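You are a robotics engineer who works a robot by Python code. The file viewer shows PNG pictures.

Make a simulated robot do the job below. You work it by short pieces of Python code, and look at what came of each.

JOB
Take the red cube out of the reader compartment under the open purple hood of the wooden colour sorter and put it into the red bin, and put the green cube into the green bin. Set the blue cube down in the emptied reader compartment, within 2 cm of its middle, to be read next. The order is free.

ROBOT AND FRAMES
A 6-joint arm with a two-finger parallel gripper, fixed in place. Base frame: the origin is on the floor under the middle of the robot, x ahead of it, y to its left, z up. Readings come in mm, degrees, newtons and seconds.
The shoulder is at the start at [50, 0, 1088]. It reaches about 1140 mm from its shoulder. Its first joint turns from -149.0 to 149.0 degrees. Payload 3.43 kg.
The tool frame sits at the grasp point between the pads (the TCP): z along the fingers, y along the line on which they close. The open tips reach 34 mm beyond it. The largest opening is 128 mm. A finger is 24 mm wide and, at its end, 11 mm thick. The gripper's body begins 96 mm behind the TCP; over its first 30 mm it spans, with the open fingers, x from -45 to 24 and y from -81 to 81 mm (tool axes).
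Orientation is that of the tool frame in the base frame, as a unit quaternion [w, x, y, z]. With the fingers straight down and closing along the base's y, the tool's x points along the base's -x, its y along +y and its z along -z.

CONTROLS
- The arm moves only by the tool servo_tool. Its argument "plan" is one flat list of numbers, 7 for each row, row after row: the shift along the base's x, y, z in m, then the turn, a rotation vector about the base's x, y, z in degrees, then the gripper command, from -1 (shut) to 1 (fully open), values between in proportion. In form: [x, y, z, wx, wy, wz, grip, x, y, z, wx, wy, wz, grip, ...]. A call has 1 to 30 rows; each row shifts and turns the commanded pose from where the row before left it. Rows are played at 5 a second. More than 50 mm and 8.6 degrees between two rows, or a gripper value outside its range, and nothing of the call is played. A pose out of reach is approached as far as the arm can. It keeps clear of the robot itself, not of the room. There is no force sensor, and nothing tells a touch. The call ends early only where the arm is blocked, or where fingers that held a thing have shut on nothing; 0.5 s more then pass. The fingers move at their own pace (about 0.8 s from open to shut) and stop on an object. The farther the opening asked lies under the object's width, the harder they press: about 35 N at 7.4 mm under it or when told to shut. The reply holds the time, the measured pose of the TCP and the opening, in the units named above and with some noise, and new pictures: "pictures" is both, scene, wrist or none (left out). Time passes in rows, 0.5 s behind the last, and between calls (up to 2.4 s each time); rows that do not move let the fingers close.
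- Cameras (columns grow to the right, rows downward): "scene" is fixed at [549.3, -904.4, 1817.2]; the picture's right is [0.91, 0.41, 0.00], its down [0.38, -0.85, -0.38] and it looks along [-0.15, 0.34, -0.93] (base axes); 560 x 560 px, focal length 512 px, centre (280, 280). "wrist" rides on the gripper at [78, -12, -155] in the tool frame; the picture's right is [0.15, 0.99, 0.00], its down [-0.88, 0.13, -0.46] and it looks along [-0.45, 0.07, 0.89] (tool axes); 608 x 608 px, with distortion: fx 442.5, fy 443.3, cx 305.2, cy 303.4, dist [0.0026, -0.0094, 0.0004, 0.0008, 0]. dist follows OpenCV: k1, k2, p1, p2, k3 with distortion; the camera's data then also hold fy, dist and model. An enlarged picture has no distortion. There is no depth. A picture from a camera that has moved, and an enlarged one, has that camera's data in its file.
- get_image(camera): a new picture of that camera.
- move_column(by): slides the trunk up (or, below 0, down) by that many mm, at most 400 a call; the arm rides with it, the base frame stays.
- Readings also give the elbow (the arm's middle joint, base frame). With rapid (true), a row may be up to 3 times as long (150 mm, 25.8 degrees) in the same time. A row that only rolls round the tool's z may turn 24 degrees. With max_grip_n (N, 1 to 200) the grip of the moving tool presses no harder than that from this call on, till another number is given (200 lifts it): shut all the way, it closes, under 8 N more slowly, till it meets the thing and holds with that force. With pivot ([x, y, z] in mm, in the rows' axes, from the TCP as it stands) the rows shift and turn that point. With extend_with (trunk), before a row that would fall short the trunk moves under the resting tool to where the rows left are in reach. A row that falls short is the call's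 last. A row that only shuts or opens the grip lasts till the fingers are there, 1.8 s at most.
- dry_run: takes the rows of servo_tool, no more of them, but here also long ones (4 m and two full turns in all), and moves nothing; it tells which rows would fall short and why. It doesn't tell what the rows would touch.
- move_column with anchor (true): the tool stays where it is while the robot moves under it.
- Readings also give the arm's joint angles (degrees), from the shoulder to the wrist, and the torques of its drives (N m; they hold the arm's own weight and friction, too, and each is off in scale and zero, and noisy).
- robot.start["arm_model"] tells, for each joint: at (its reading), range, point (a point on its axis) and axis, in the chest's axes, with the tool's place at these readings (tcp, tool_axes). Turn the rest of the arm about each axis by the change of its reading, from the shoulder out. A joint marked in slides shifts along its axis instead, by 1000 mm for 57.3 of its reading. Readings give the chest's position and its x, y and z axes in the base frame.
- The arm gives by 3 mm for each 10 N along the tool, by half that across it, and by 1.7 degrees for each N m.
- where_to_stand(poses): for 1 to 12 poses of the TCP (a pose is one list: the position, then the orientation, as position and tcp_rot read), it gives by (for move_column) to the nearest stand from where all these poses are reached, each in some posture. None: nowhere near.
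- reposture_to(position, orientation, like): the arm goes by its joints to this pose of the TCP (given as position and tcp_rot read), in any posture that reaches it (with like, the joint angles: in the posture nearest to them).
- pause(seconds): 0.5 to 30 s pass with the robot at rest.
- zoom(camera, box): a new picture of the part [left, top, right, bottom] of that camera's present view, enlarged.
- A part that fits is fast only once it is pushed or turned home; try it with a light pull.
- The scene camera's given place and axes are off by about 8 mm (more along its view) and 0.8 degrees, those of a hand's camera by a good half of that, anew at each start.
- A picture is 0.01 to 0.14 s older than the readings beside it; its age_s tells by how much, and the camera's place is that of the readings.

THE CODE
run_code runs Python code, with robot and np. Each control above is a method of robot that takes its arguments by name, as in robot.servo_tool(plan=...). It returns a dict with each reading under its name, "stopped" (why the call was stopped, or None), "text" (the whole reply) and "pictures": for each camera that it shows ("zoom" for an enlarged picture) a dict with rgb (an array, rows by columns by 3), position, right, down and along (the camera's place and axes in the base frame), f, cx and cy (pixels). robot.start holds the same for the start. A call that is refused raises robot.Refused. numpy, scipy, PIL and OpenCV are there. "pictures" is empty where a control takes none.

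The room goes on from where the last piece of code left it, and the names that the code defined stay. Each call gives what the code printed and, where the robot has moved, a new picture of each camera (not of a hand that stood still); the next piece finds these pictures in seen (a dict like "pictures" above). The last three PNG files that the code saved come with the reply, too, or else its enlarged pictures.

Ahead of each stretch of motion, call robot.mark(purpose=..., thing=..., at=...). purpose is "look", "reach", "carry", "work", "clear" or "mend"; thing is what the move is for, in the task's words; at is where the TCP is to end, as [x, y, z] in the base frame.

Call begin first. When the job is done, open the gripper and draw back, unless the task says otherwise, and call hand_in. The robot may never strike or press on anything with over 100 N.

Request:
begin()

```text
The code runs in /workdir/runs/start0.
t: 0.0
position: [46.2, -626.8, 1037.0]
tcp_rot: [0.0, 0.0, 1.0, -0.001]
opening: 128.0
joint angles: [90.4, 107.3, 0.0, 7.9, 0.0, -107.3, -90.4]
joint torques: [1.12, 18.48, -2.2, 7.97, 0.21, -0.13, -0.29]
elbow: [47.0, -529.5, 1255.4]
trunk travel left (down, up): [-563.0, 147.0]
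chest position: [-1.0, -0.5, 1088.5]
chest axes: [[1.0, 0.0002, 0.0002], [-0.0002, 1.0, 0.0], [-0.0002, 0.0, 1.0]]
at 0 s; pictures: scene, wrist
```

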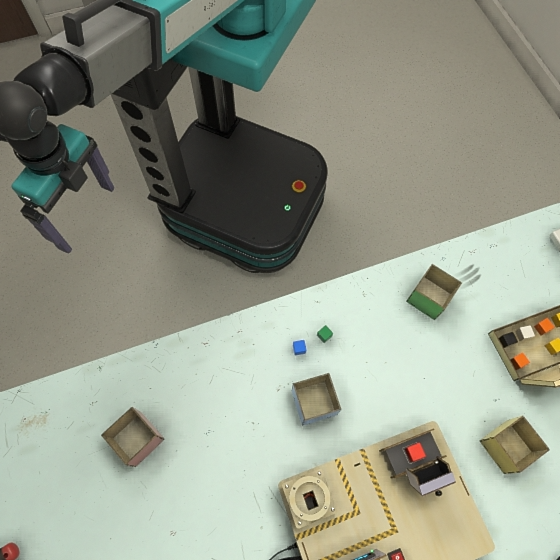

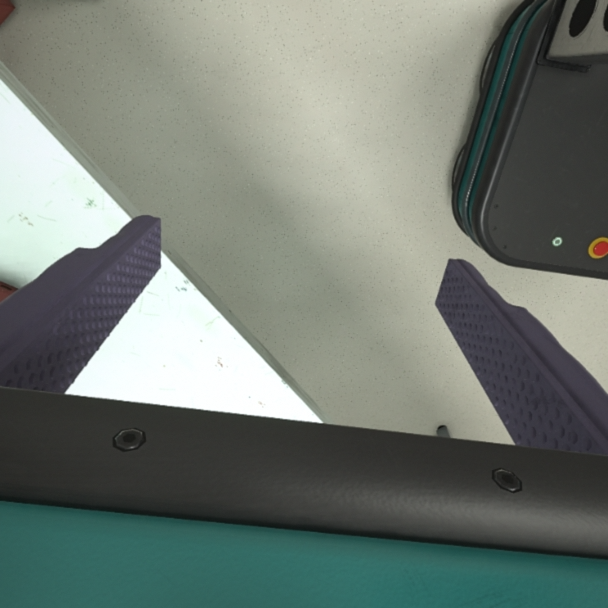

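```python
from PIL import Image
print({k:v for k,v in robot.start.items() if k not in('pictures','text')})
for k,v in robot.start['pictures'].items(): print(k,{a:b for a,b in v.items() if a!='rgb'})
Z={}
for n,b in dict(reader=[370,410,480,520],cubes=[270,315,380,425],all=[240,240,560,560]).items():
    r=robot.zoom(camera='scene',box=b); Z[n]=r['pictures']['zoom']; Image.fromarray(Z[n]['rgb']).save(n+'.png'); print({a:b for a,b in Z[n].items() if a!='rgb'},Z[n]['rgb'].shape)
```

```text
{'stopped': None, 't': 0.0, 'position': [46.2, -626.8, 1037.0], 'tcp_rot': [0.0, 0.0, 1.0, -0.001], 'opening': 128.0, 'joint angles': [90.4, 107.3, 0.0, 7.9, 0.0, -107.3, -90.4], 'joint torques': [1.12, 18.48, -2.2, 7.97, 0.21, -0.13, -0.29], 'elbow': [47.0, -529.5, 1255.4], 'trunk travel left (down, up)': [-563.0, 147.0], 'chest position': [-1.0, -0.5, 1088.5], 'chest axes': [[1.0, 0.0002, 0.0002], [-0.0002, 1.0, 0.0], [-0.0002, 0.0, 1.0]], 'arm_model': {'at': [90.37, 107.32, 0.0, 7.86, -0.01, -107.32, -90.38], 'range': [[-147.0, 147.0], [38.0, 138.0], [0.0, 0.0], [0.0, 22.0], [-164.0, 164.0], [-115.0, 115.0], [-172.0, 172.0]], 'point': [[50.2, 0.0, -129.9], [50.2, 0.0, 0.1], [47.8, -381.8, 119.2], [46.8, -531.8, 166.0], [46.8, -531.8, 166.0], [46.2, -627.3, 195.8], [46.2, -627.3, 130.8]], 'axis': [[-0.0002, 0.0, -1.0], [-1.0, 0.0065, 0.0002], [0.0, 0.0, 0.0], [-0.0061, -0.9546, 0.2977], [-0.0061, -0.9546, 0.2977], [-1.0, 0.0065, 0.0003], [-0.0003, -0.0001, -1.0]], 'slides': [False, False, False, True, False, False, False], 'tcp': [46.2, -627.3, -50.2], 'tool_axes': [[-1.0, -0.0002, 0.0003], [-0.0002, 1.0, -0.0001], [-0.0003, -0.0001, -1.0]]}}
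scene {'position': array([ 549.3, -904.4, 1817.2]), 'right': array([0.9123, 0.4094, 0.    ]), 'down': array([ 0.3793, -0.8451, -0.3768]), 'along': array([-0.1543,  0.3437, -0.9263]), 'f': 511.8, 'cx': 280.0, 'cy': 280.0, 'age_s': 0.068}
wrist {'position': array([ -32.2, -639.4, 1194.5]), 'right': array([-1.463e-01,  9.893e-01, -6.000e-04]), 'down': array([0.8802, 0.1305, 0.4563]), 'along': array([ 0.4515,  0.0662, -0.8899]), 'f': 442.5, 'cx': 305.2, 'cy': 303.4, 'fy': 443.3, 'dist': array([ 0.0026, -0.0094,  0.0004,  0.0008,  0.    ]), 'model': 'radial', 'age_s': 0.049}
{'position': array([ 549.3, -904.4, 1817.2]), 'right': array([0.9123, 0.4094, 0.    ]), 'down': array([ 0.3793, -0.8451, -0.3768]), 'along': array([-0.1543,  0.3437, -0.9263]), 'f': 2605.5, 'cx': -458.2, 'cy': -661.8, 'age_s': 0.068} (560, 560, 3)
{'position': array([ 549.3, -904.4, 1817.2]), 'right': array([0.9123, 0.4094, 0.    ]), 'down': array([ 0.3793, -0.8451, -0.3768]), 'along': array([-0.1543,  0.3437, -0.9263]), 'f': 2605.5, 'cx': 50.9, 'cy': -178.2, 'age_s': 0.068} (560, 560, 3)
{'position': array([ 549.3, -904.4, 1817.2]), 'right': array([0.9123, 0.4094, 0.    ]), 'down': array([ 0.3793, -0.8451, -0.3768]), 'along': array([-0.1543,  0.3437, -0.9263]), 'f': 895.6, 'cx': 70.0, 'cy': 70.0, 'age_s': 0.068} (560, 560, 3)
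at 0 s; pictures: reader.png, cubes.png, all.png
```

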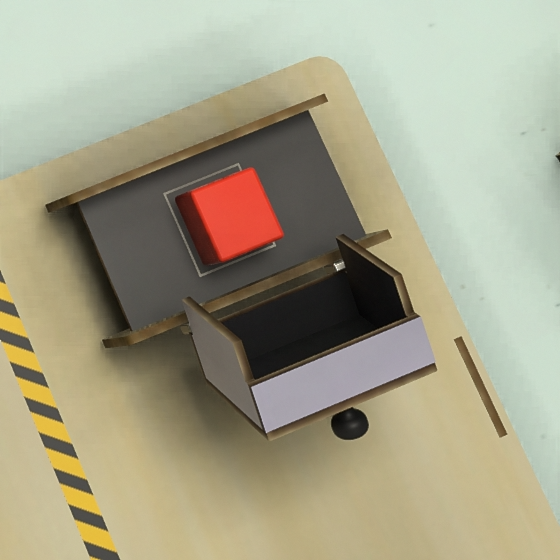

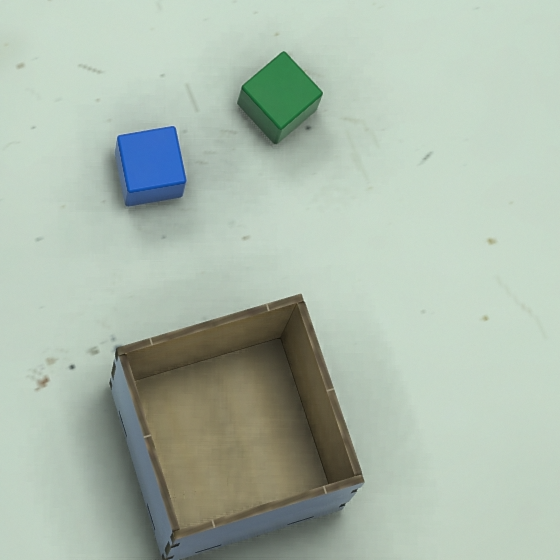

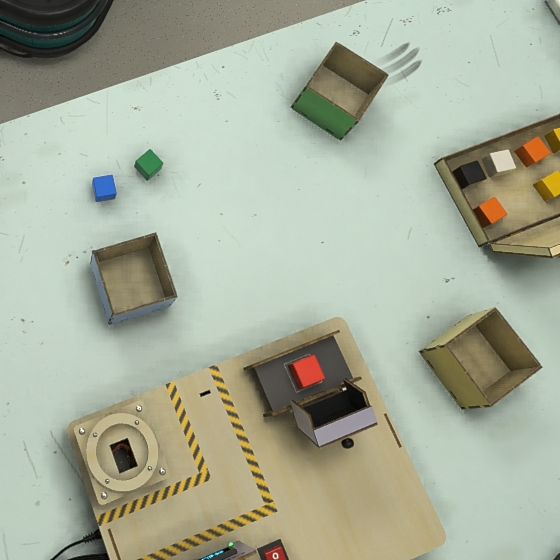

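```python
for n,b in dict(redbin=[85,390,180,485],greenbin=[390,245,485,340],left=[0,280,280,560]).items():
    r=robot.zoom(camera='scene',box=b); Z[n]=r['pictures']['zoom']; Image.fromarray(Z[n]['rgb']).save(n+'.png')
import cv2
def ray(c,u,v):
    if 'dist' in c and c['dist'] is not None:
        K=np.array([[c['f'],0,c['cx']],[0,c.get('fy',c['f']),c['cy']],[0,0,1]])
        x,y=cv2.undistortPoints(np.array([[[u,v]]],float),K,np.array(c['dist'],float))[0,0]
    else: x,y=(u-c['cx'])/c['f'],(v-c['cy'])/c.get('fy',c['f'])
    d=np.array(c['along'])+x*np.array(c['right'])+y*np.array(c['down'])
    return np.array(c['position'],float),d/np.linalg.norm(d)
def atz(c,u,v,z):
    p,d=ray(c,u,v); return p+d*(z-p[2])/d[2]
def proj(c,P):
    q=np.array(P)-np.array(c['position']); z=q@c['along']
    return np.array([c['cx']+c['f']*(q@c['right'])/z,c['cy']+c.get('fy',c['f'])*(q@c['down'])/z])
def tri(*obs):
    A=np.zeros((3,3));b=np.zeros(3);rs=[ray(*o) for o in obs]
    for p,d in rs:
        M=np.eye(3)-np.outer(d,d);A+=M;b+=M@p
    X=np.linalg.solve(A,b)
    return X,[round(float(np.linalg.norm(np.cross(X-p,d))),1) for p,d in rs]
np.set_printoptions(precision=1,suppress=True)
S=robot.start['pictures']['scene'];W=robot.start['pictures']['wrist']
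for z in (600,700,750,800,850,900):
    print(z,atz(S,0,391,z),atz(S,555,205,z),'|',atz(W,0,81,z),atz(W,308,421,z))
```

```text
600 [-140.4 -981.2  600. ] [941.   56.3 600. ] | [   25.7 -1003.5   600. ] [ 496.6 -556.7  600. ]
700 [ -83.7 -974.8  700. ] [908.8 -22.6 700. ] | [  16.  -942.3  700. ] [ 407.7 -570.6  700. ]
750 [ -55.4 -971.7  750. ] [892.7 -62.1 750. ] | [  11.1 -911.7  750. ] [ 363.2 -577.5  750. ]
800 [ -27.  -968.5  800. ] [ 876.6 -101.6  800. ] | [   6.2 -881.   800. ] [ 318.7 -584.5  800. ]
850 [   1.3 -965.4  850. ] [ 860.5 -141.   850. ] | [   1.4 -850.4  850. ] [ 274.2 -591.5  850. ]
900 [  29.6 -962.2  900. ] [ 844.5 -180.5  900. ] | [  -3.5 -819.8  900. ] [ 229.8 -598.4  900. ]
at 0 s; pictures: redbin.png, greenbin.png, left.png
```

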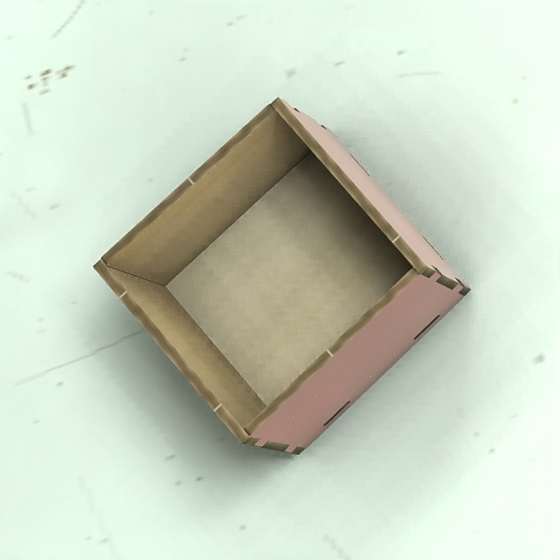

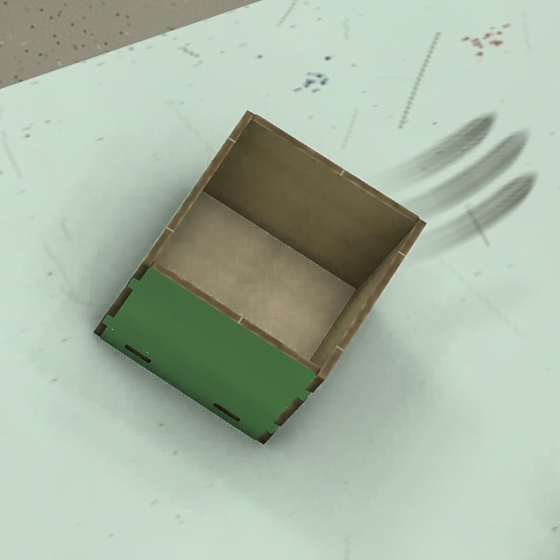

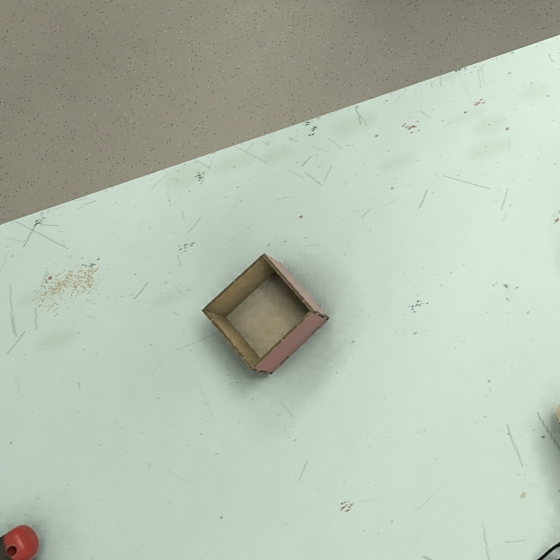

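```python
T=753
def show(n,c,pts,z):
    P=np.array([atz(c,u,v,z) for u,v in pts]); d=np.roll(P,-1,0)-P
    print(n,'ctr',P.mean(0),'sides',np.linalg.norm(d,axis=1),'ang',np.degrees(np.arctan2(d[:,1],d[:,0]))); return P
show('blue',Z['cubes'],[(116,135),(176,126),(186,181),(125,192)],T+25)
show('green',Z['cubes'],[(240,87),(285,51),(323,92),(280,129)],T+25)
def height(c,top,bot,z0):
    B=atz(c,*bot,z0); p,d=ray(c,*top); t=((B-p)[:2]@d[:2])/(d[:2]@d[:2]); return (p+t*d),B
print(height(Z['greenbin'],(321,379),(265,444),T),height(Z['greenbin'],(146,263),(94,333),T),height(Z['redbin'],(426,270),(470,291),T))
print(show('greenbin',Z['greenbin'],[(248,110),(427,222),(321,379),(144,263)],T+65))
print(show('redbin',Z['redbin'],[(278,97),(428,268),(245,444),(93,266)],T+65))
print(show('bluebin',Z['cubes'],[(116,347),(302,295),(364,481),(172,540)],T+65))
for z in (780,800,820,840,860,880):
    show('red',Z['reader'],[(191,191),(254,168),(285,236),(220,262)],z)
show('floor',Z['reader'],[(80,207),(309,111),(368,238),(133,331)],800)
show('mark',Z['reader'],[(165,193),(239,164),(276,245),(201,276)],800)
```

```text
blue ctr [ 474.3 -637.7  778. ] sides [25.  23.4 25.3 24.1] ang [  32.9  -56.8 -145.4  122.4]
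green ctr [ 512.3 -588.7  778. ] sides [24.6 23.2 24.1 24. ] ang [  63.2  -25.3 -115.1  155.9]
(array([ 717.4, -457.6,  825.1]), array([ 718.3, -457.9,  753. ])) (array([ 647.9, -442.7,  828. ]), array([ 646.6, -442.5,  753. ])) (array([ 302.8, -915.6,  821.3]), array([ 302.9, -916.3,  753. ]))
greenbin ctr [ 691.5 -410.3  818. ] sides [73.4 74.3 72.1 73.6] ang [ -12.4 -103.1  167.1   77.9]
[[ 663.7 -366.3  818. ]
 [ 735.4 -382.1  818. ]
 [ 718.6 -454.4  818. ]
 [ 648.3 -438.4  818. ]]
redbin ctr [ 253.7 -936.3  818. ] sides [75.6 74.2 76.2 74.9] ang [ -20.7 -110.6  159.7   69. ]
[[ 231.6 -888.1  818. ]
 [ 302.3 -914.9  818. ]
 [ 276.2 -984.4  818. ]
 [ 204.7 -958.   818. ]]
bluebin ctr [ 547.  -725.7  818. ] sides [74.6 73.2 75.6 74.5] ang [  39.7  -49.4 -139.3  129.9]
[[ 494.4 -721.4  818. ]
 [ 551.8 -673.7  818. ]
 [ 599.5 -729.2  818. ]
 [ 542.2 -778.5  818. ]]
red ctr [ 762.8 -738.   780. ] sides [26.1 26.2 27.  26.8] ang [  42.8  -45.3 -135.8  132.7]
red ctr [ 758.7 -741.2  800. ] sides [25.6 25.6 26.5 26.3] ang [  42.8  -45.3 -135.8  132.7]
red ctr [ 754.6 -744.4  820. ] sides [25.1 25.1 26.  25.8] ang [  42.8  -45.3 -135.8  132.7]
red ctr [ 750.5 -747.6  840. ] sides [24.6 24.6 25.5 25.2] ang [  42.8  -45.3 -135.8  132.7]
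red ctr [ 746.4 -750.8  860. ] sides [24.1 24.1 24.9 24.7] ang [  42.8  -45.3 -135.8  132.7]
red ctr [ 742.3 -754.   880. ] sides [23.6 23.6 24.4 24.2] ang [  42.8  -45.3 -135.8  132.7]
floor ctr [ 754.6 -745.7  800. ] sides [95.2 48.2 95.2 45.9] ang [  45.3  -45.5 -136.1  134.6]
mark ctr [ 753.5 -745.6  800. ] sides [30.4 30.6 30.7 30.9] ang [  44.   -45.2 -135.3  134.2]
at 0 s; pictures: none, as the robot has not moved
```

```python
from scipy.spatial.transform import Rotation as Rot, Slerp
for n,b in dict(fing=[0,130,130,260],sorter=[270,400,430,560]).items():
    r=robot.zoom(camera='scene',box=b); Z[n]=r['pictures']['zoom']; Image.fromarray(Z[n]['rgb']).resize((1120,1120),Image.LANCZOS).save(n+'.png')
def ori(yang,tilt=0):
    a=np.radians(yang); y=np.array([np.cos(a),np.sin(a),0]); out=np.array([np.sin(a),-np.cos(a),0]); t=np.radians(tilt)
    z=out*np.sin(t)+np.array([0,0,-np.cos(t)]); return Rot.from_matrix(np.c_[np.cross(y,z),y,z])
def q_of(R): x,y,z,w=R.as_quat(); return [w,x,y,z]
def R_of(q): return Rot.from_quat([q[1],q[2],q[3],q[0]])
cmdP=np.array(robot.start['position']); cmdR=R_of(robot.start['tcp_rot'])
def dry(P,R):
    return robot.dry_run(plan=[*map(float,(np.array(P)-cmdP)/1000),*map(float,(R*cmdR.inv()).as_rotvec(degrees=True)),1])['text']
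for tilt in (20,24,27,30,33):
    R=ori(44,tilt); P=np.array([748,-749,850])-R.apply([0,0,29]); print(tilt,P,dry(P,R))
for tilt in (0,8,12,16):
    R=ori(-20,tilt); P=np.array([254,-936,775])-R.apply([0,0,29]); print(tilt,P,dry(P,R))
```

```text
20 [ 741.1 -741.9  877.3] would fall short: row 1 (row 1: joint 3 at its end (1 is at the shoulder); short by 50.0 mm and 3.0 degrees; no clear posture reaches the last pose from here; it does with the tool turned by [-22.0, -21.0, 0.0] degrees about the base axes; with extend_with the robot looks for a place from which the rows are in reach)
24 [ 739.8 -740.5  876.5] would fall short: row 1 (row 1: joint 3 at its end (1 is at the shoulder); short by 23.0 mm and 2.0 degrees; no clear posture reaches the last pose from here; it does with the tool turned by [-22.0, -21.0, 0.0] degrees about the base axes; with extend_with the robot looks for a place from which the rows are in reach)
27 [ 738.9 -739.5  875.8] every row is in reach
30 [ 737.9 -738.6  875.1] every row is in reach
33 [ 737.  -737.6  874.3] every row is in reach
0 [ 254. -936.  804.] would fall short: row 1 (row 1: joint 3 at its end (1 is at the shoulder); short by 77.0 mm and 19.0 degrees; no clear posture reaches the last pose from here; with extend_with the robot looks for a place from which the rows are in reach)
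8 [ 255.4 -932.2  803.7] would fall short: row 1 (row 1: joint 3 at its end (1 is at the shoulder); short by 35.0 mm and 8.0 degrees; no clear posture reaches the last pose from here; it does with the tool turned by [-27.0, -12.0, 3.0] degrees about the base axes; with extend_with the robot looks for a place from which the rows are in reach)
12 [ 256.1 -930.3  803.4] would fall short: row 1 (row 1: joint 3 at its end (1 is at the shoulder); short by 17.0 mm and 4.0 degrees; no clear posture reaches the last pose from here; it does with the tool turned by [-27.0, -12.0, 4.0] degrees about the base axes; with extend_with the robot looks for a place from which the rows are in reach)
16 [ 256.7 -928.5  802.9] every row is in reach
at 0 s; pictures: scene, wrist, fing.png, sorter.png
```

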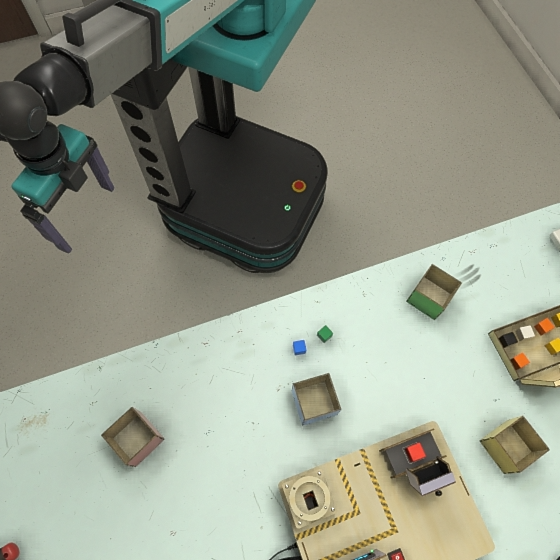

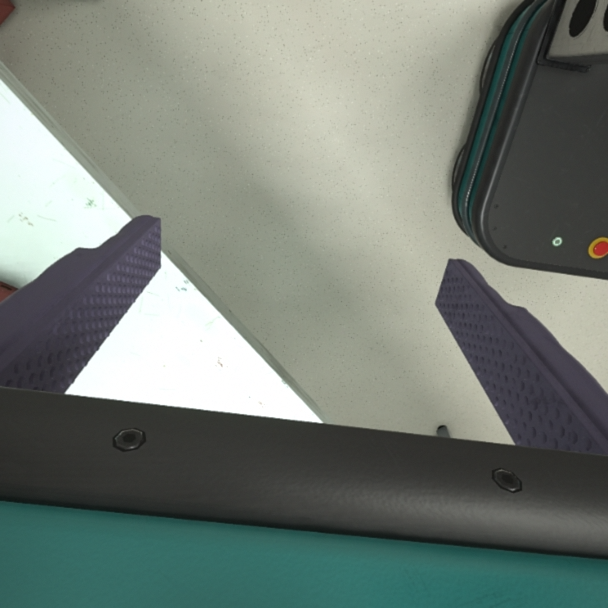

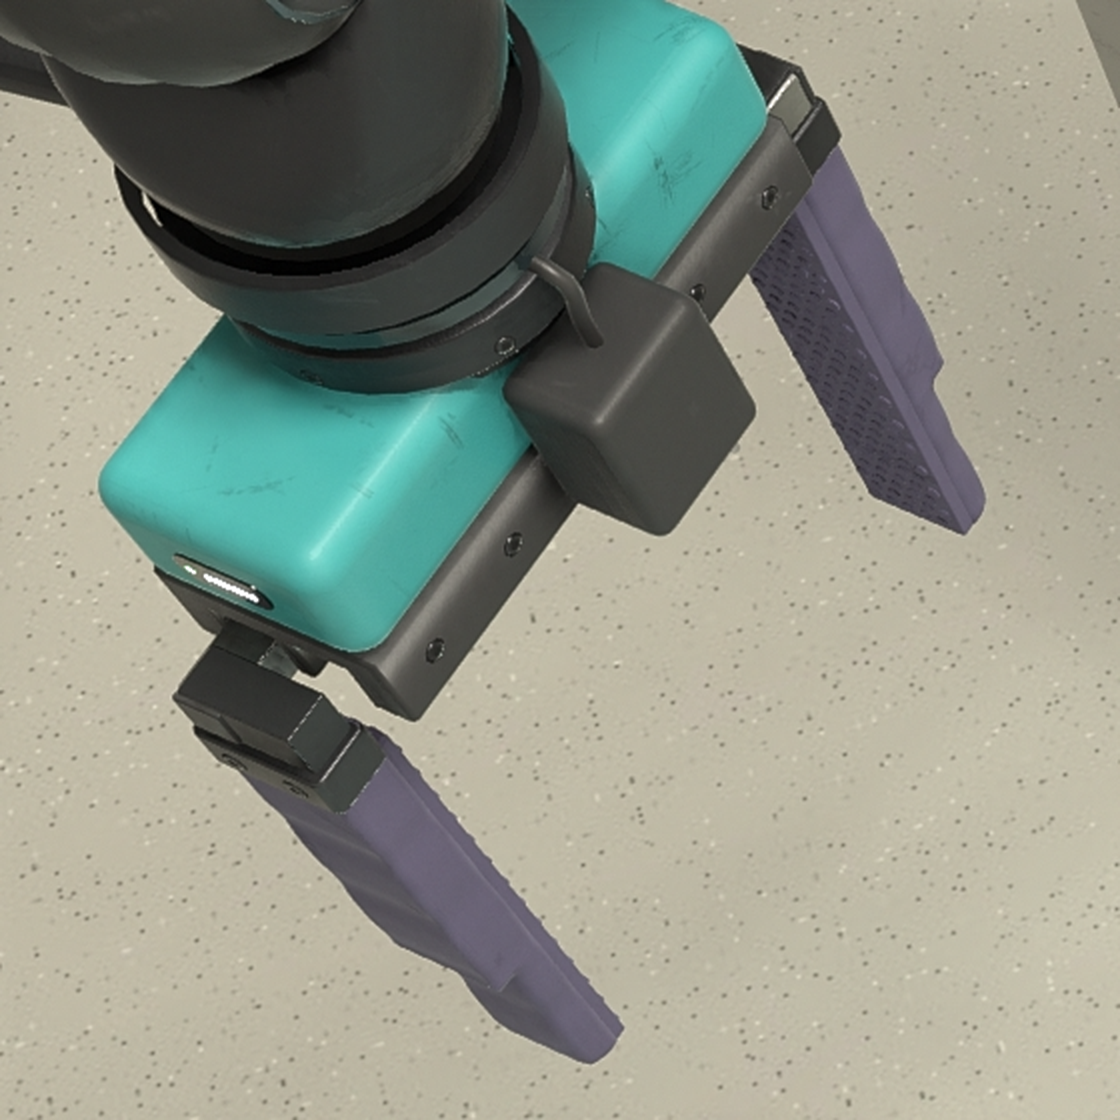

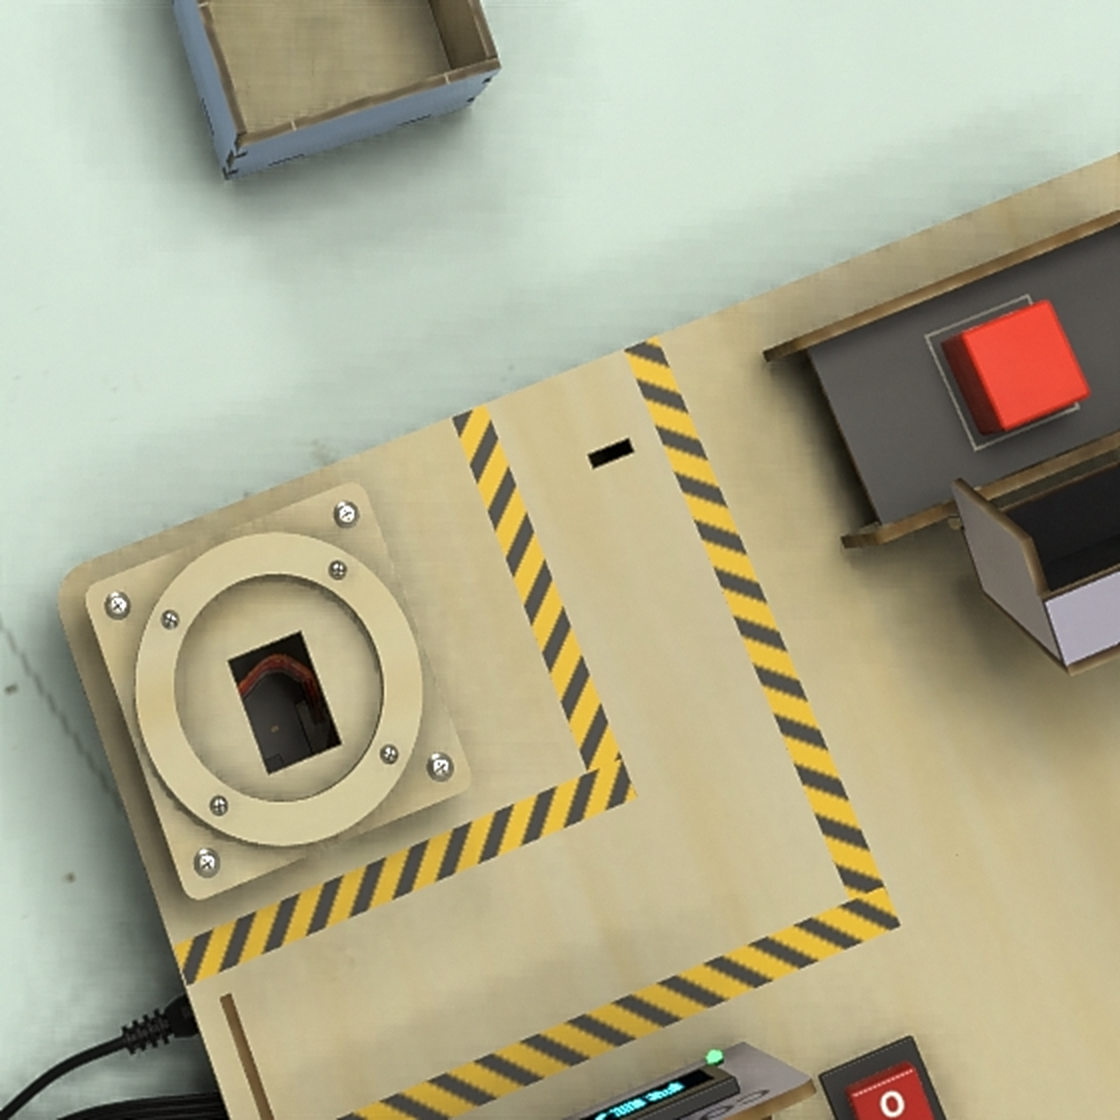

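```python
from scipy.interpolate import CubicSpline, PchipInterpolator
# finger profile from the start picture
R0=R_of(robot.start['tcp_rot']);P0=np.array(robot.start['position'])
def tool_pt(c,P,R,u,v,ax,val):
    p,d=ray(c,u,v); p=R.inv().apply(p-P); d=R.inv().apply(d); return p+d*(val-p[ax])/d[ax]
print('cam in tool',R0.inv().apply(W['position']-P0))
for uv in [(160,218),(140,215),(97,248),(77,249),(0,303),(448,259),(466,260),(508,303),(526,307),(607,390)]: print(uv,tool_pt(W,P0,R0,*uv,0,12))
for uv in [(161,266),(435,303)]: print(uv,tool_pt(W,P0,R0,*uv,0,-12))
cmdG=128.
def g_of(mm): return float(np.clip(mm/64-1,-1,1))
def plan_path(pts,R1=None,G1=None,step=35,rstep=6,rspan=(0,1),gspan=(0,1),nmin=2):
    """Bezier curve from the commanded pose through control points pts, eased"""
    C=np.array([cmdP]+[np.array(p,float) for p in pts]); s=np.linspace(0,1,400)
    from scipy.special import comb
    n=len(C)-1; B=sum(comb(n,i)*(s**i*(1-s)**(n-i))[:,None]*C[i] for i in range(n+1))
    L=np.r_[0,np.cumsum(np.linalg.norm(np.diff(B,axis=0),axis=1))]
    R1=cmdR if R1 is None else R1; G1=cmdG if G1 is None else G1
    ang=np.degrees((R1*cmdR.inv()).magnitude())
    N=int(min(30,max(nmin,np.ceil(1.3*L[-1]/step),np.ceil(1.3*ang/rstep/(rspan[1]-rspan[0])))))
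    t=np.arange(1,N+1)/N; e=0.4*t+0.6*(3*t**2-2*t**3)
    sl=Slerp([0,1],Rot.concatenate([cmdR,R1])); out=[]
    for k in e:
        P=np.array([np.interp(k*L[-1],L,B[:,j]) for j in range(3)])
        fr=float(np.clip((k-rspan[0])/(rspan[1]-rspan[0]),0,1)); fg=float(np.clip((k-gspan[0])/(gspan[1]-gspan[0]),0,1))
        out.append((P,sl(fr),cmdG+(G1-cmdG)*fg))
    return out
def rows_of(path):
    rows=[];P,R=cmdP,cmdR
    for p,r,g in path:
        rows+= [*map(float,(p-P)/1000),*map(float,(r*R.inv()).as_rotvec(degrees=True)),g_of(g)];P,R=p,r
    return rows
LOG=[]
def play(path,**kw):
    global cmdP,cmdR,cmdG,last
    r=robot.servo_tool(plan=rows_of(path),pictures='both',**kw); last=r; LOG.append(r)
    cmdP,cmdR,cmdG=path[-1]
    print(r['text']); print('stopped',r['stopped'],'err',np.array(r['position'])-cmdP,(R_of(r['tcp_rot'])*cmdR.inv()).as_rotvec(degrees=True))
    return r
robot.mark(purpose='reach',thing='green cube',at=[512,-589,791])
path=plan_path([(330,-590,1020),(505,-587,990),(510,-588,900)],ori(64),48,step=45)
print(robot.dry_run(plan=rows_of(path))['text'])
r1=play(path)
```

```text
cam in tool [  78.4  -12.9 -157.5]
(160, 218) [ 12.  -69.7  39.5]
(140, 215) [ 12.  -78.7  39.7]
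(97, 248) [ 12.  -80.   -4.1]
(77, 249) [ 12.  -85.7  -7.4]
(0, 303) [ 12.  -87.1 -50.2]
(448, 259) [12.  65.6 38.9]
(466, 260) [12.  75.2 41.1]
(508, 303) [12.  77.2 -3.5]
(526, 307) [12.  83.9 -5. ]
(607, 390) [ 12.   84.4 -56. ]
(161, 266) [-12.  -69.4  40.1]
(435, 303) [-12.   66.4  39.8]
every row is in reach
t: 3.5
position: [509.2, -588.4, 900.8]
tcp_rot: [0.001, 0.226, 0.974, 0.003]
opening: 48.0
joint angles: [52.2, 94.6, 0.0, 13.2, 0.3, -94.8, -26.1]
joint torques: [0.93, 21.66, -2.32, 2.56, 0.24, -0.03, -0.21]
elbow: [448.1, -513.1, 1138.2]
joints allow a turn about the tool's z of: [190.0, -140.0]
trunk travel left (down, up): [-563.0, 147.0]
chest position: [-1.0, -0.4, 1088.5]
chest axes: [[1.0, 0.0002, 0.0002], [-0.0002, 1.0, -0.0001], [-0.0002, 0.0001, 1.0]]
stopped None err [-0.8 -0.4  0.8] [ 0.3 -0.2 -0.1]
at 4 s; pictures: scene, wrist
```

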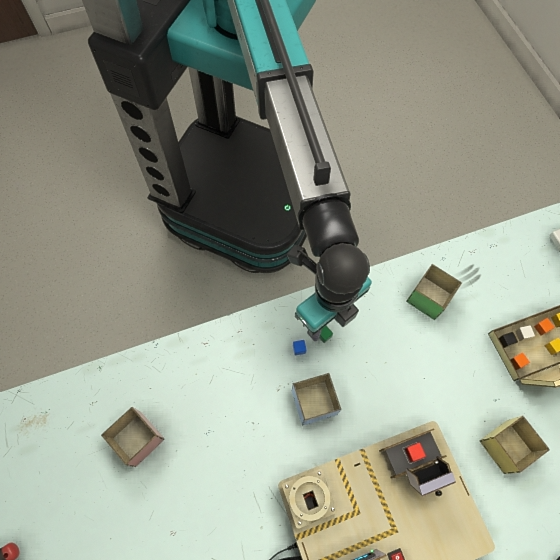

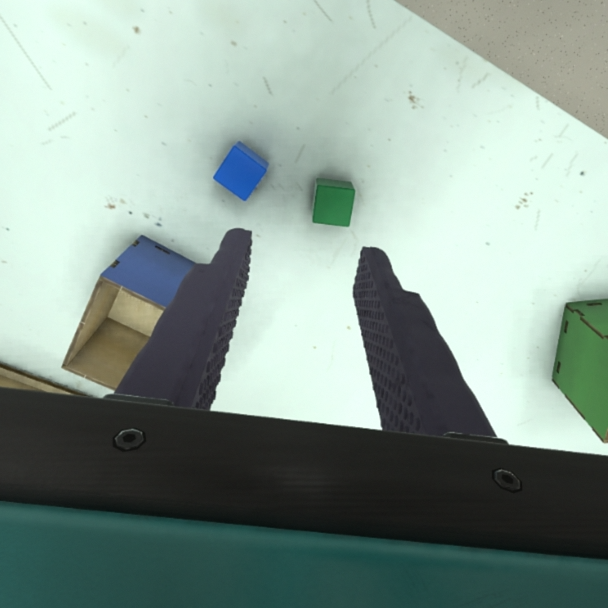

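```python
W1=seen['wrist']
def zoom(n,cam,b,scale=None):
    r=robot.zoom(camera=cam,box=b); Z[n]=r['pictures']['zoom']; Z[n]['P']=np.array(r.get('position',last['position']));Z[n]['R']=R_of(r.get('tcp_rot',last['tcp_rot']))
    im=Image.fromarray(Z[n]['rgb']); im.save(n+'.png'); print(n,{a:b for a,b in Z[n].items() if a not in('rgb','R')},Z[n]['rgb'].shape, 'position' in r)
np.set_printoptions(precision=3,suppress=True)
zoom('w1c','wrist',[200,120,400,320])
zoom('w1b','wrist',[40,180,260,400])
zoom('s1','scene',[270,290,370,390])
```

```text
w1c {'position': array([ 433.2, -565.6, 1058.2]), 'right': array([0.304, 0.953, 0.006]), 'down': array([ 0.847, -0.273,  0.455]), 'along': array([ 0.436, -0.133, -0.89 ]), 'f': 1344.6, 'cx': 320.1, 'cy': 557.1, 'age_s': 0.046, 'P': array([ 509.2, -588.4,  900.8])} (608, 608, 3) False
w1b {'position': array([ 433.2, -565.6, 1058.2]), 'right': array([0.304, 0.953, 0.006]), 'down': array([ 0.847, -0.273,  0.455]), 'along': array([ 0.436, -0.133, -0.89 ]), 'f': 1219.1, 'cx': 732.5, 'cy': 341.2, 'age_s': 0.046, 'P': array([ 509.2, -588.4,  900.8])} (608, 608, 3) False
s1 {'position': array([ 549.3, -904.4, 1817.2]), 'right': array([0.912, 0.409, 0.   ]), 'down': array([ 0.379, -0.845, -0.377]), 'along': array([-0.154,  0.344, -0.926]), 'f': 2866.1, 'cx': 56.0, 'cy': -56.0, 'age_s': 0.099, 'P': array([ 509.2, -588.4,  900.8])} (560, 560, 3) False
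at 4 s; pictures: w1c.png, w1b.png, s1.png
```

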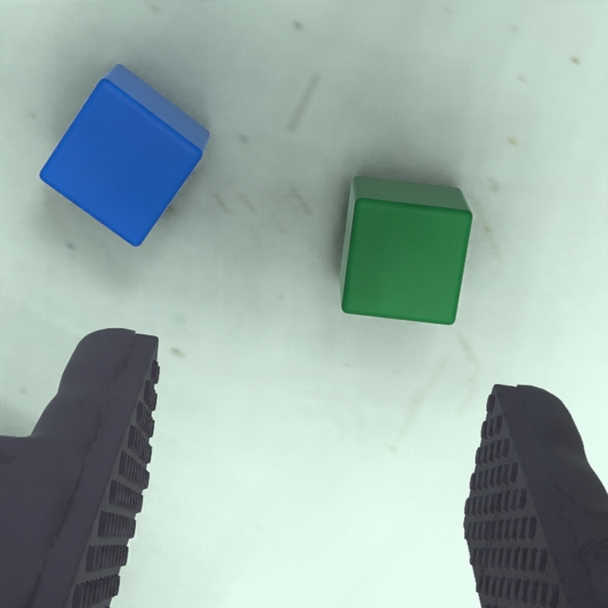

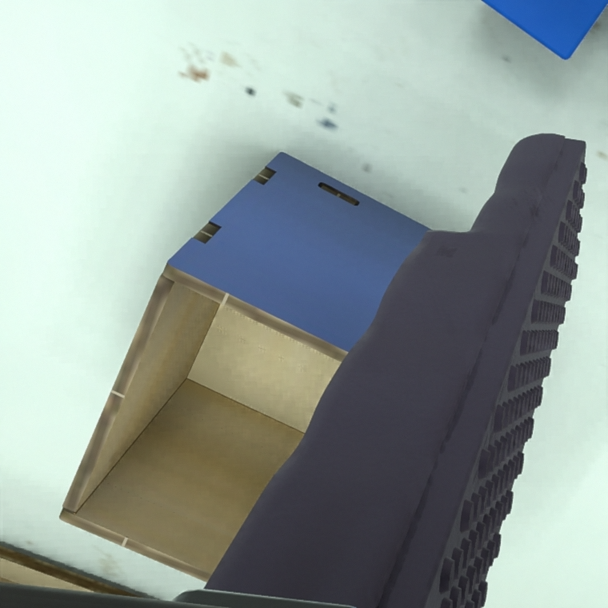

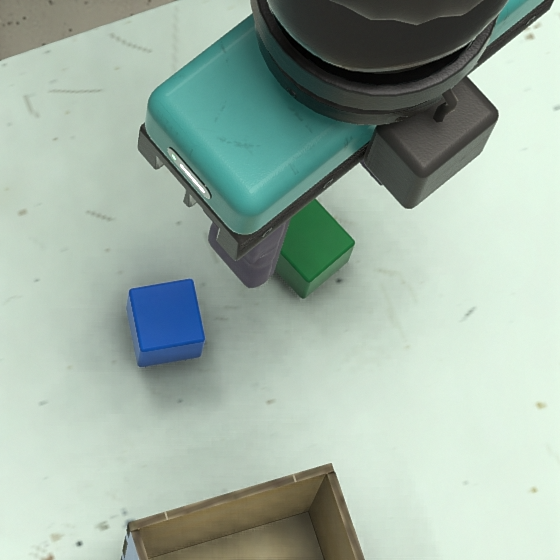

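```python
np.set_printoptions(precision=1,suppress=True)
c=Z['w1c']
for z in (770,778,786):
    show('green',c,[(356,197),(473,210),(454,325),(341,312)],z)
    show('blue',c,[(104,77),(204,152),(137,248),(39,176)],z)
# blue top corners; scene order: (116,135),(176,126),(186,181),(125,192)
for a,b in zip([(116,135),(176,126),(186,181),(125,192)],[(104,77),(204,152),(137,248),(39,176)]): print(tri((Z['cubes'],*a),(c,*b)))
for a,b in zip([(240,87),(285,51),(323,92),(280,129)],[(356,197),(473,210),(454,325),(341,312)]): print(tri((Z['cubes'],*a),(c,*b)))
for a,b in [((72,367),(250,91)),((93,351),(327,123)),((116,347),(166,265)),((172,540),(59,516))]: print(tri((Z['cubes'],*a),(Z['w1b'],*b)))
for uv in [(158,337),(494,384)]: print(tool_pt(c,c['P'],c['R'],*uv,0,12),tool_pt(c,c['P'],c['R'],*uv,2,34))
print(height(c,(356,197),(353,177),753),height(c,(473,210),(461,188),753),height(c,(204,152),(211,133),753))
```

```text
green ctr [ 511.6 -569.2  770. ] sides [25.1 25.4 25.2 25.2] ang [  66.   -24.2 -114.5  155.5]
blue ctr [ 473.5 -620.3  770. ] sides [24.7 25.2 24.8 24.8] ang [  35.3  -54.8 -145.5  124.9]
green ctr [ 509.4 -569.1  778. ] sides [24.4 24.7 24.5 24.5] ang [  66.   -24.2 -114.5  155.5]
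blue ctr [ 472.4 -618.8  778. ] sides [24.  24.5 24.2 24.1] ang [  35.3  -54.8 -145.5  124.9]
green ctr [ 507.2 -569.   786. ] sides [23.7 24.  23.8 23.8] ang [  66.   -24.2 -114.5  155.5]
blue ctr [ 471.3 -617.2  786. ] sides [23.3 23.8 23.5 23.5] ang [  35.3  -54.8 -145.5  124.9]
(array([ 456.3, -623.6,  739.4]), [2.5, 2.5])
(array([ 478.4, -608.5,  738.1]), [3.1, 3.1])
(array([ 492.6, -630.3,  745.2]), [3.7, 3.7])
(array([ 470.8, -645.4,  743.8]), [3.3, 3.3])
(array([ 497.8, -579.6,  738. ]), [5.0, 5.0])
(array([ 509.3, -555.2,  736.8]), [5.8, 5.8])
(array([ 531.6, -567.6,  746.2]), [6.5, 6.5])
(array([ 520.9, -591.2,  745.1]), [5.5, 5.5])
(array([ 478.4, -719. ,  726.8]), [2.5, 2.5])
(array([ 488.5, -706.4,  723.8]), [8.1, 8.1])
(array([ 496.3, -718.5,  807.6]), [2.7, 2.7])
(array([ 545.7, -775.8,  810.8]), [4.0, 4.0])
[ 12.  -27.2  40.5] [ 14.2 -26.7  34. ]
[12.  25.2 40.8] [14.3 23.9 34. ]
(array([ 494.2, -575.3,  773.6]), array([ 494.2, -575.3,  753. ])) (array([ 503.8, -552.7,  775.4]), array([ 503.9, -553. ,  753. ])) (array([ 475.6, -602.2,  775.2]), array([ 475.6, -602.2,  753. ]))
at 4 s; pictures: none, as the robot has not moved
```

```python
robot.mark(purpose='reach',thing='green cube',at=[513,-569,788])
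r2=play(plan_path([(513,-570,875),(513,-569,830)],ori(65.5),46,step=25))
W2=r2['pictures']['wrist']
zoom('w2c','wrist',[170,130,410,370])
zoom('w2b','wrist',[0,180,260,440])
zoom('s2','scene',[270,290,370,390])
```

```text
t: 4.8
position: [512.6, -569.0, 831.4]
tcp_rot: [-0.001, 0.215, 0.977, 0.002]
opening: 48.0
joint angles: [50.9, 89.1, 0.0, 12.3, 0.1, -89.4, -26.1]
joint torques: [1.47, 21.43, -2.09, 0.09, 0.16, -0.02, -0.26]
elbow: [451.0, -491.9, 1079.2]
joints allow a turn about the tool's z of: [190.0, -140.0]
trunk travel left (down, up): [-563.0, 147.0]
chest position: [-0.9, -0.5, 1088.5]
chest axes: [[1.0, 0.0002, 0.0001], [-0.0002, 1.0, -0.0001], [-0.0001, 0.0001, 1.0]]
stopped None err [-0.4  0.   1.4] [ 0.2  0.1 -0.3]
w2c {'position': array([ 437.1, -547.6,  988.3]), 'right': array([0.3, 1. , 0. ]), 'down': array([ 0.9, -0.3,  0.5]), 'along': array([ 0.4, -0.1, -0.9]), 'f': 1120.7, 'cx': 342.7, 'cy': 439.2, 'age_s': 0.038, 'P': array([ 512.6, -569. ,  831.4])} (608, 608, 3) False
w2b {'position': array([ 437.1, -547.6,  988.3]), 'right': array([0.3, 1. , 0. ]), 'down': array([ 0.9, -0.3,  0.5]), 'along': array([ 0.4, -0.1, -0.9]), 'f': 1030.6, 'cx': 713.2, 'cy': 288.9, 'age_s': 0.038, 'P': array([ 512.6, -569. ,  831.4])} (608, 608, 3) False
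s2 {'position': array([ 549.3, -904.4, 1817.2]), 'right': array([0.9, 0.4, 0. ]), 'down': array([ 0.4, -0.8, -0.4]), 'along': array([-0.2,  0.3, -0.9]), 'f': 2866.1, 'cx': 56.0, 'cy': -56.0, 'age_s': 0.091, 'P': array([ 512.6, -569. ,  831.4])} (560, 560, 3) False
at 5 s; pictures: scene, wrist, w2c.png, w2b.png, s2.png
```

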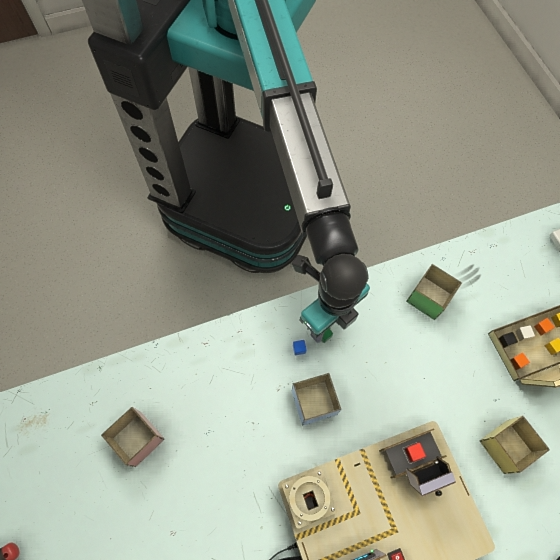

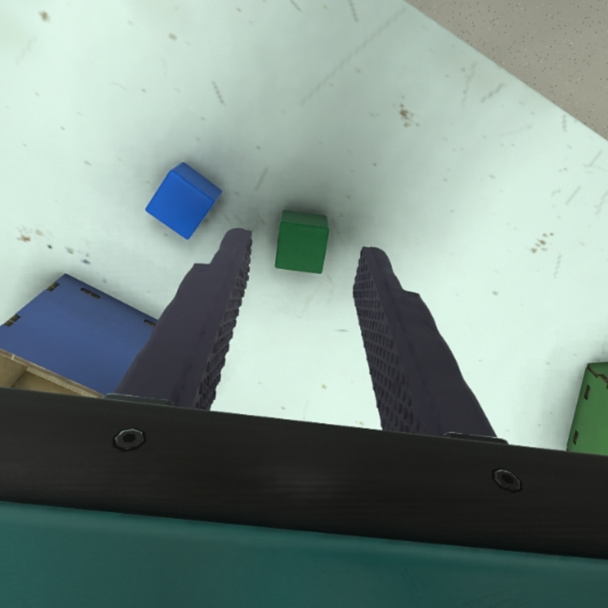

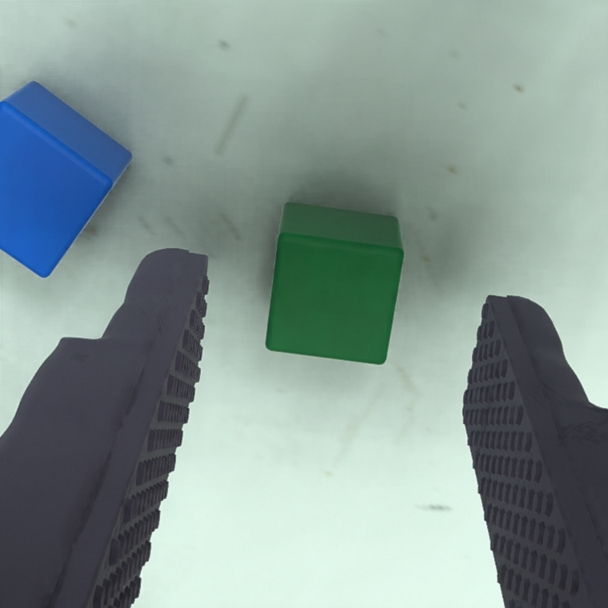

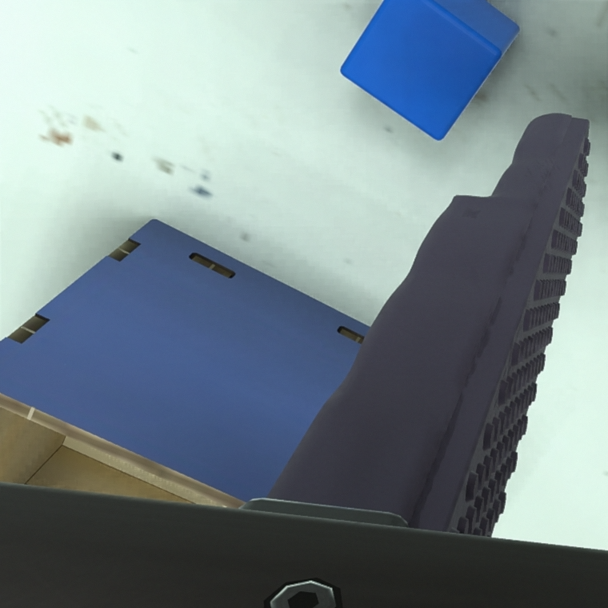

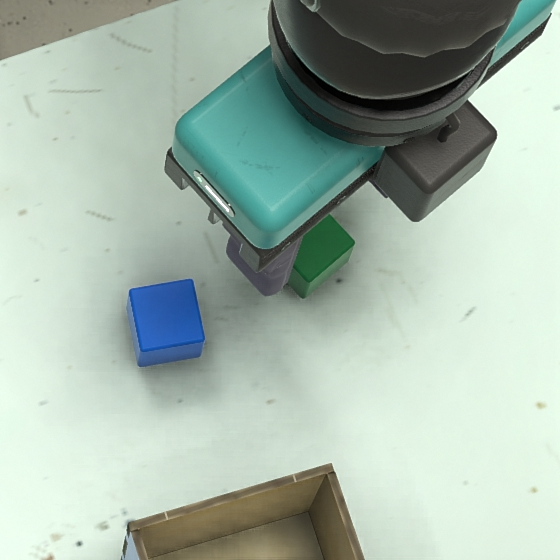

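```python
from scipy.optimize import least_squares
Z['W1']=dict(W1,P=Z['w1c']['P'],R=Z['w1c']['R']);Z['W2']=dict(W2,P=Z['w2c']['P'],R=Z['w2c']['R']);Z['W0']=dict(W,P=P0,R=R0)
zoom('mid','scene',[290,265,420,395])
for a,b in [((298,25),(223,45)),((575,60),(518,88)),((512,141),(452,169)),((243,139),(168,161))]: print(tri((Z['w1c'],*a),(Z['w2c'],*b)))
for a,b in [((250,91),(117,156)),((327,123),(201,191))]: print(tri((Z['w1b'],*a),(Z['w2b'],*b)))
for a,b in [((136,30),(44,16)),((582,173),(606,166)),((413,99),(406,115))]: print(tri((W1,*a),(W2,*b)))
for z in (770,778,786): show('green',Z['w2c'],[(279,232),(405,247),(385,365),(264,349)],z)
# orthophotos of the table
def ortho(c,z,x0=380,x1=720,y0=-780,y1=-380,s=2):
    X,Y=np.meshgrid(np.arange(x0,x1,1/s),np.arange(y1,y0,-1/s)); Q=np.stack([X,Y,np.full_like(X,z)],-1)-c['position']
    d=Q@c['along']; u=c['cx']+c['f']*(Q@c['right'])/d; v=c['cy']+c.get('fy',c['f'])*(Q@c['down'])/d
    return cv2.remap(c['rgb'],u.astype('f4'),v.astype('f4'),cv2.INTER_CUBIC)
Image.fromarray(np.hstack([ortho(W1,750),ortho(Z['mid'],750)])).save('o.png')
```

```text
mid {'position': array([ 549.3, -904.4, 1817.2]), 'right': array([0.9, 0.4, 0. ]), 'down': array([ 0.4, -0.8, -0.4]), 'along': array([-0.2,  0.3, -0.9]), 'f': 2204.7, 'cx': -43.1, 'cy': 64.6, 'age_s': 0.091, 'P': array([ 512.6, -569. ,  831.4])} (560, 560, 3) False
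(array([ 459.2, -576.6,  767.5]), [0.1, 0.1])
(array([ 481.8, -525.5,  772. ]), [0.2, 0.2])
(array([ 494.8, -540.8,  764.8]), [0.1, 0.1])
(array([ 477.5, -594.9,  763.4]), [0.1, 0.1])
(array([ 476.2, -703.1,  759.5]), [0.2, 0.2])
(array([ 489.4, -688.3,  760.2]), [0.2, 0.2])
(array([ 381.2, -649.9,  758.4]), [0.3, 0.3])
(array([ 494.6, -465.4,  859. ]), [11.8, 11.8])
(array([ 462.1, -511. ,  791.1]), [0.0, 0.0])
green ctr [ 512.6 -570.9  770. ] sides [25.4 26.  25.7 25.5] ang [  66.6  -24.2 -114.6  155.1]
green ctr [ 509.9 -570.   778. ] sides [24.5 25.1 24.8 24.5] ang [  66.6  -24.2 -114.6  155.1]
green ctr [ 507.1 -569.2  786. ] sides [23.6 24.1 23.8 23.6] ang [  66.6  -24.2 -114.6  155.1]
at 5 s; pictures: mid.png, o.png
```

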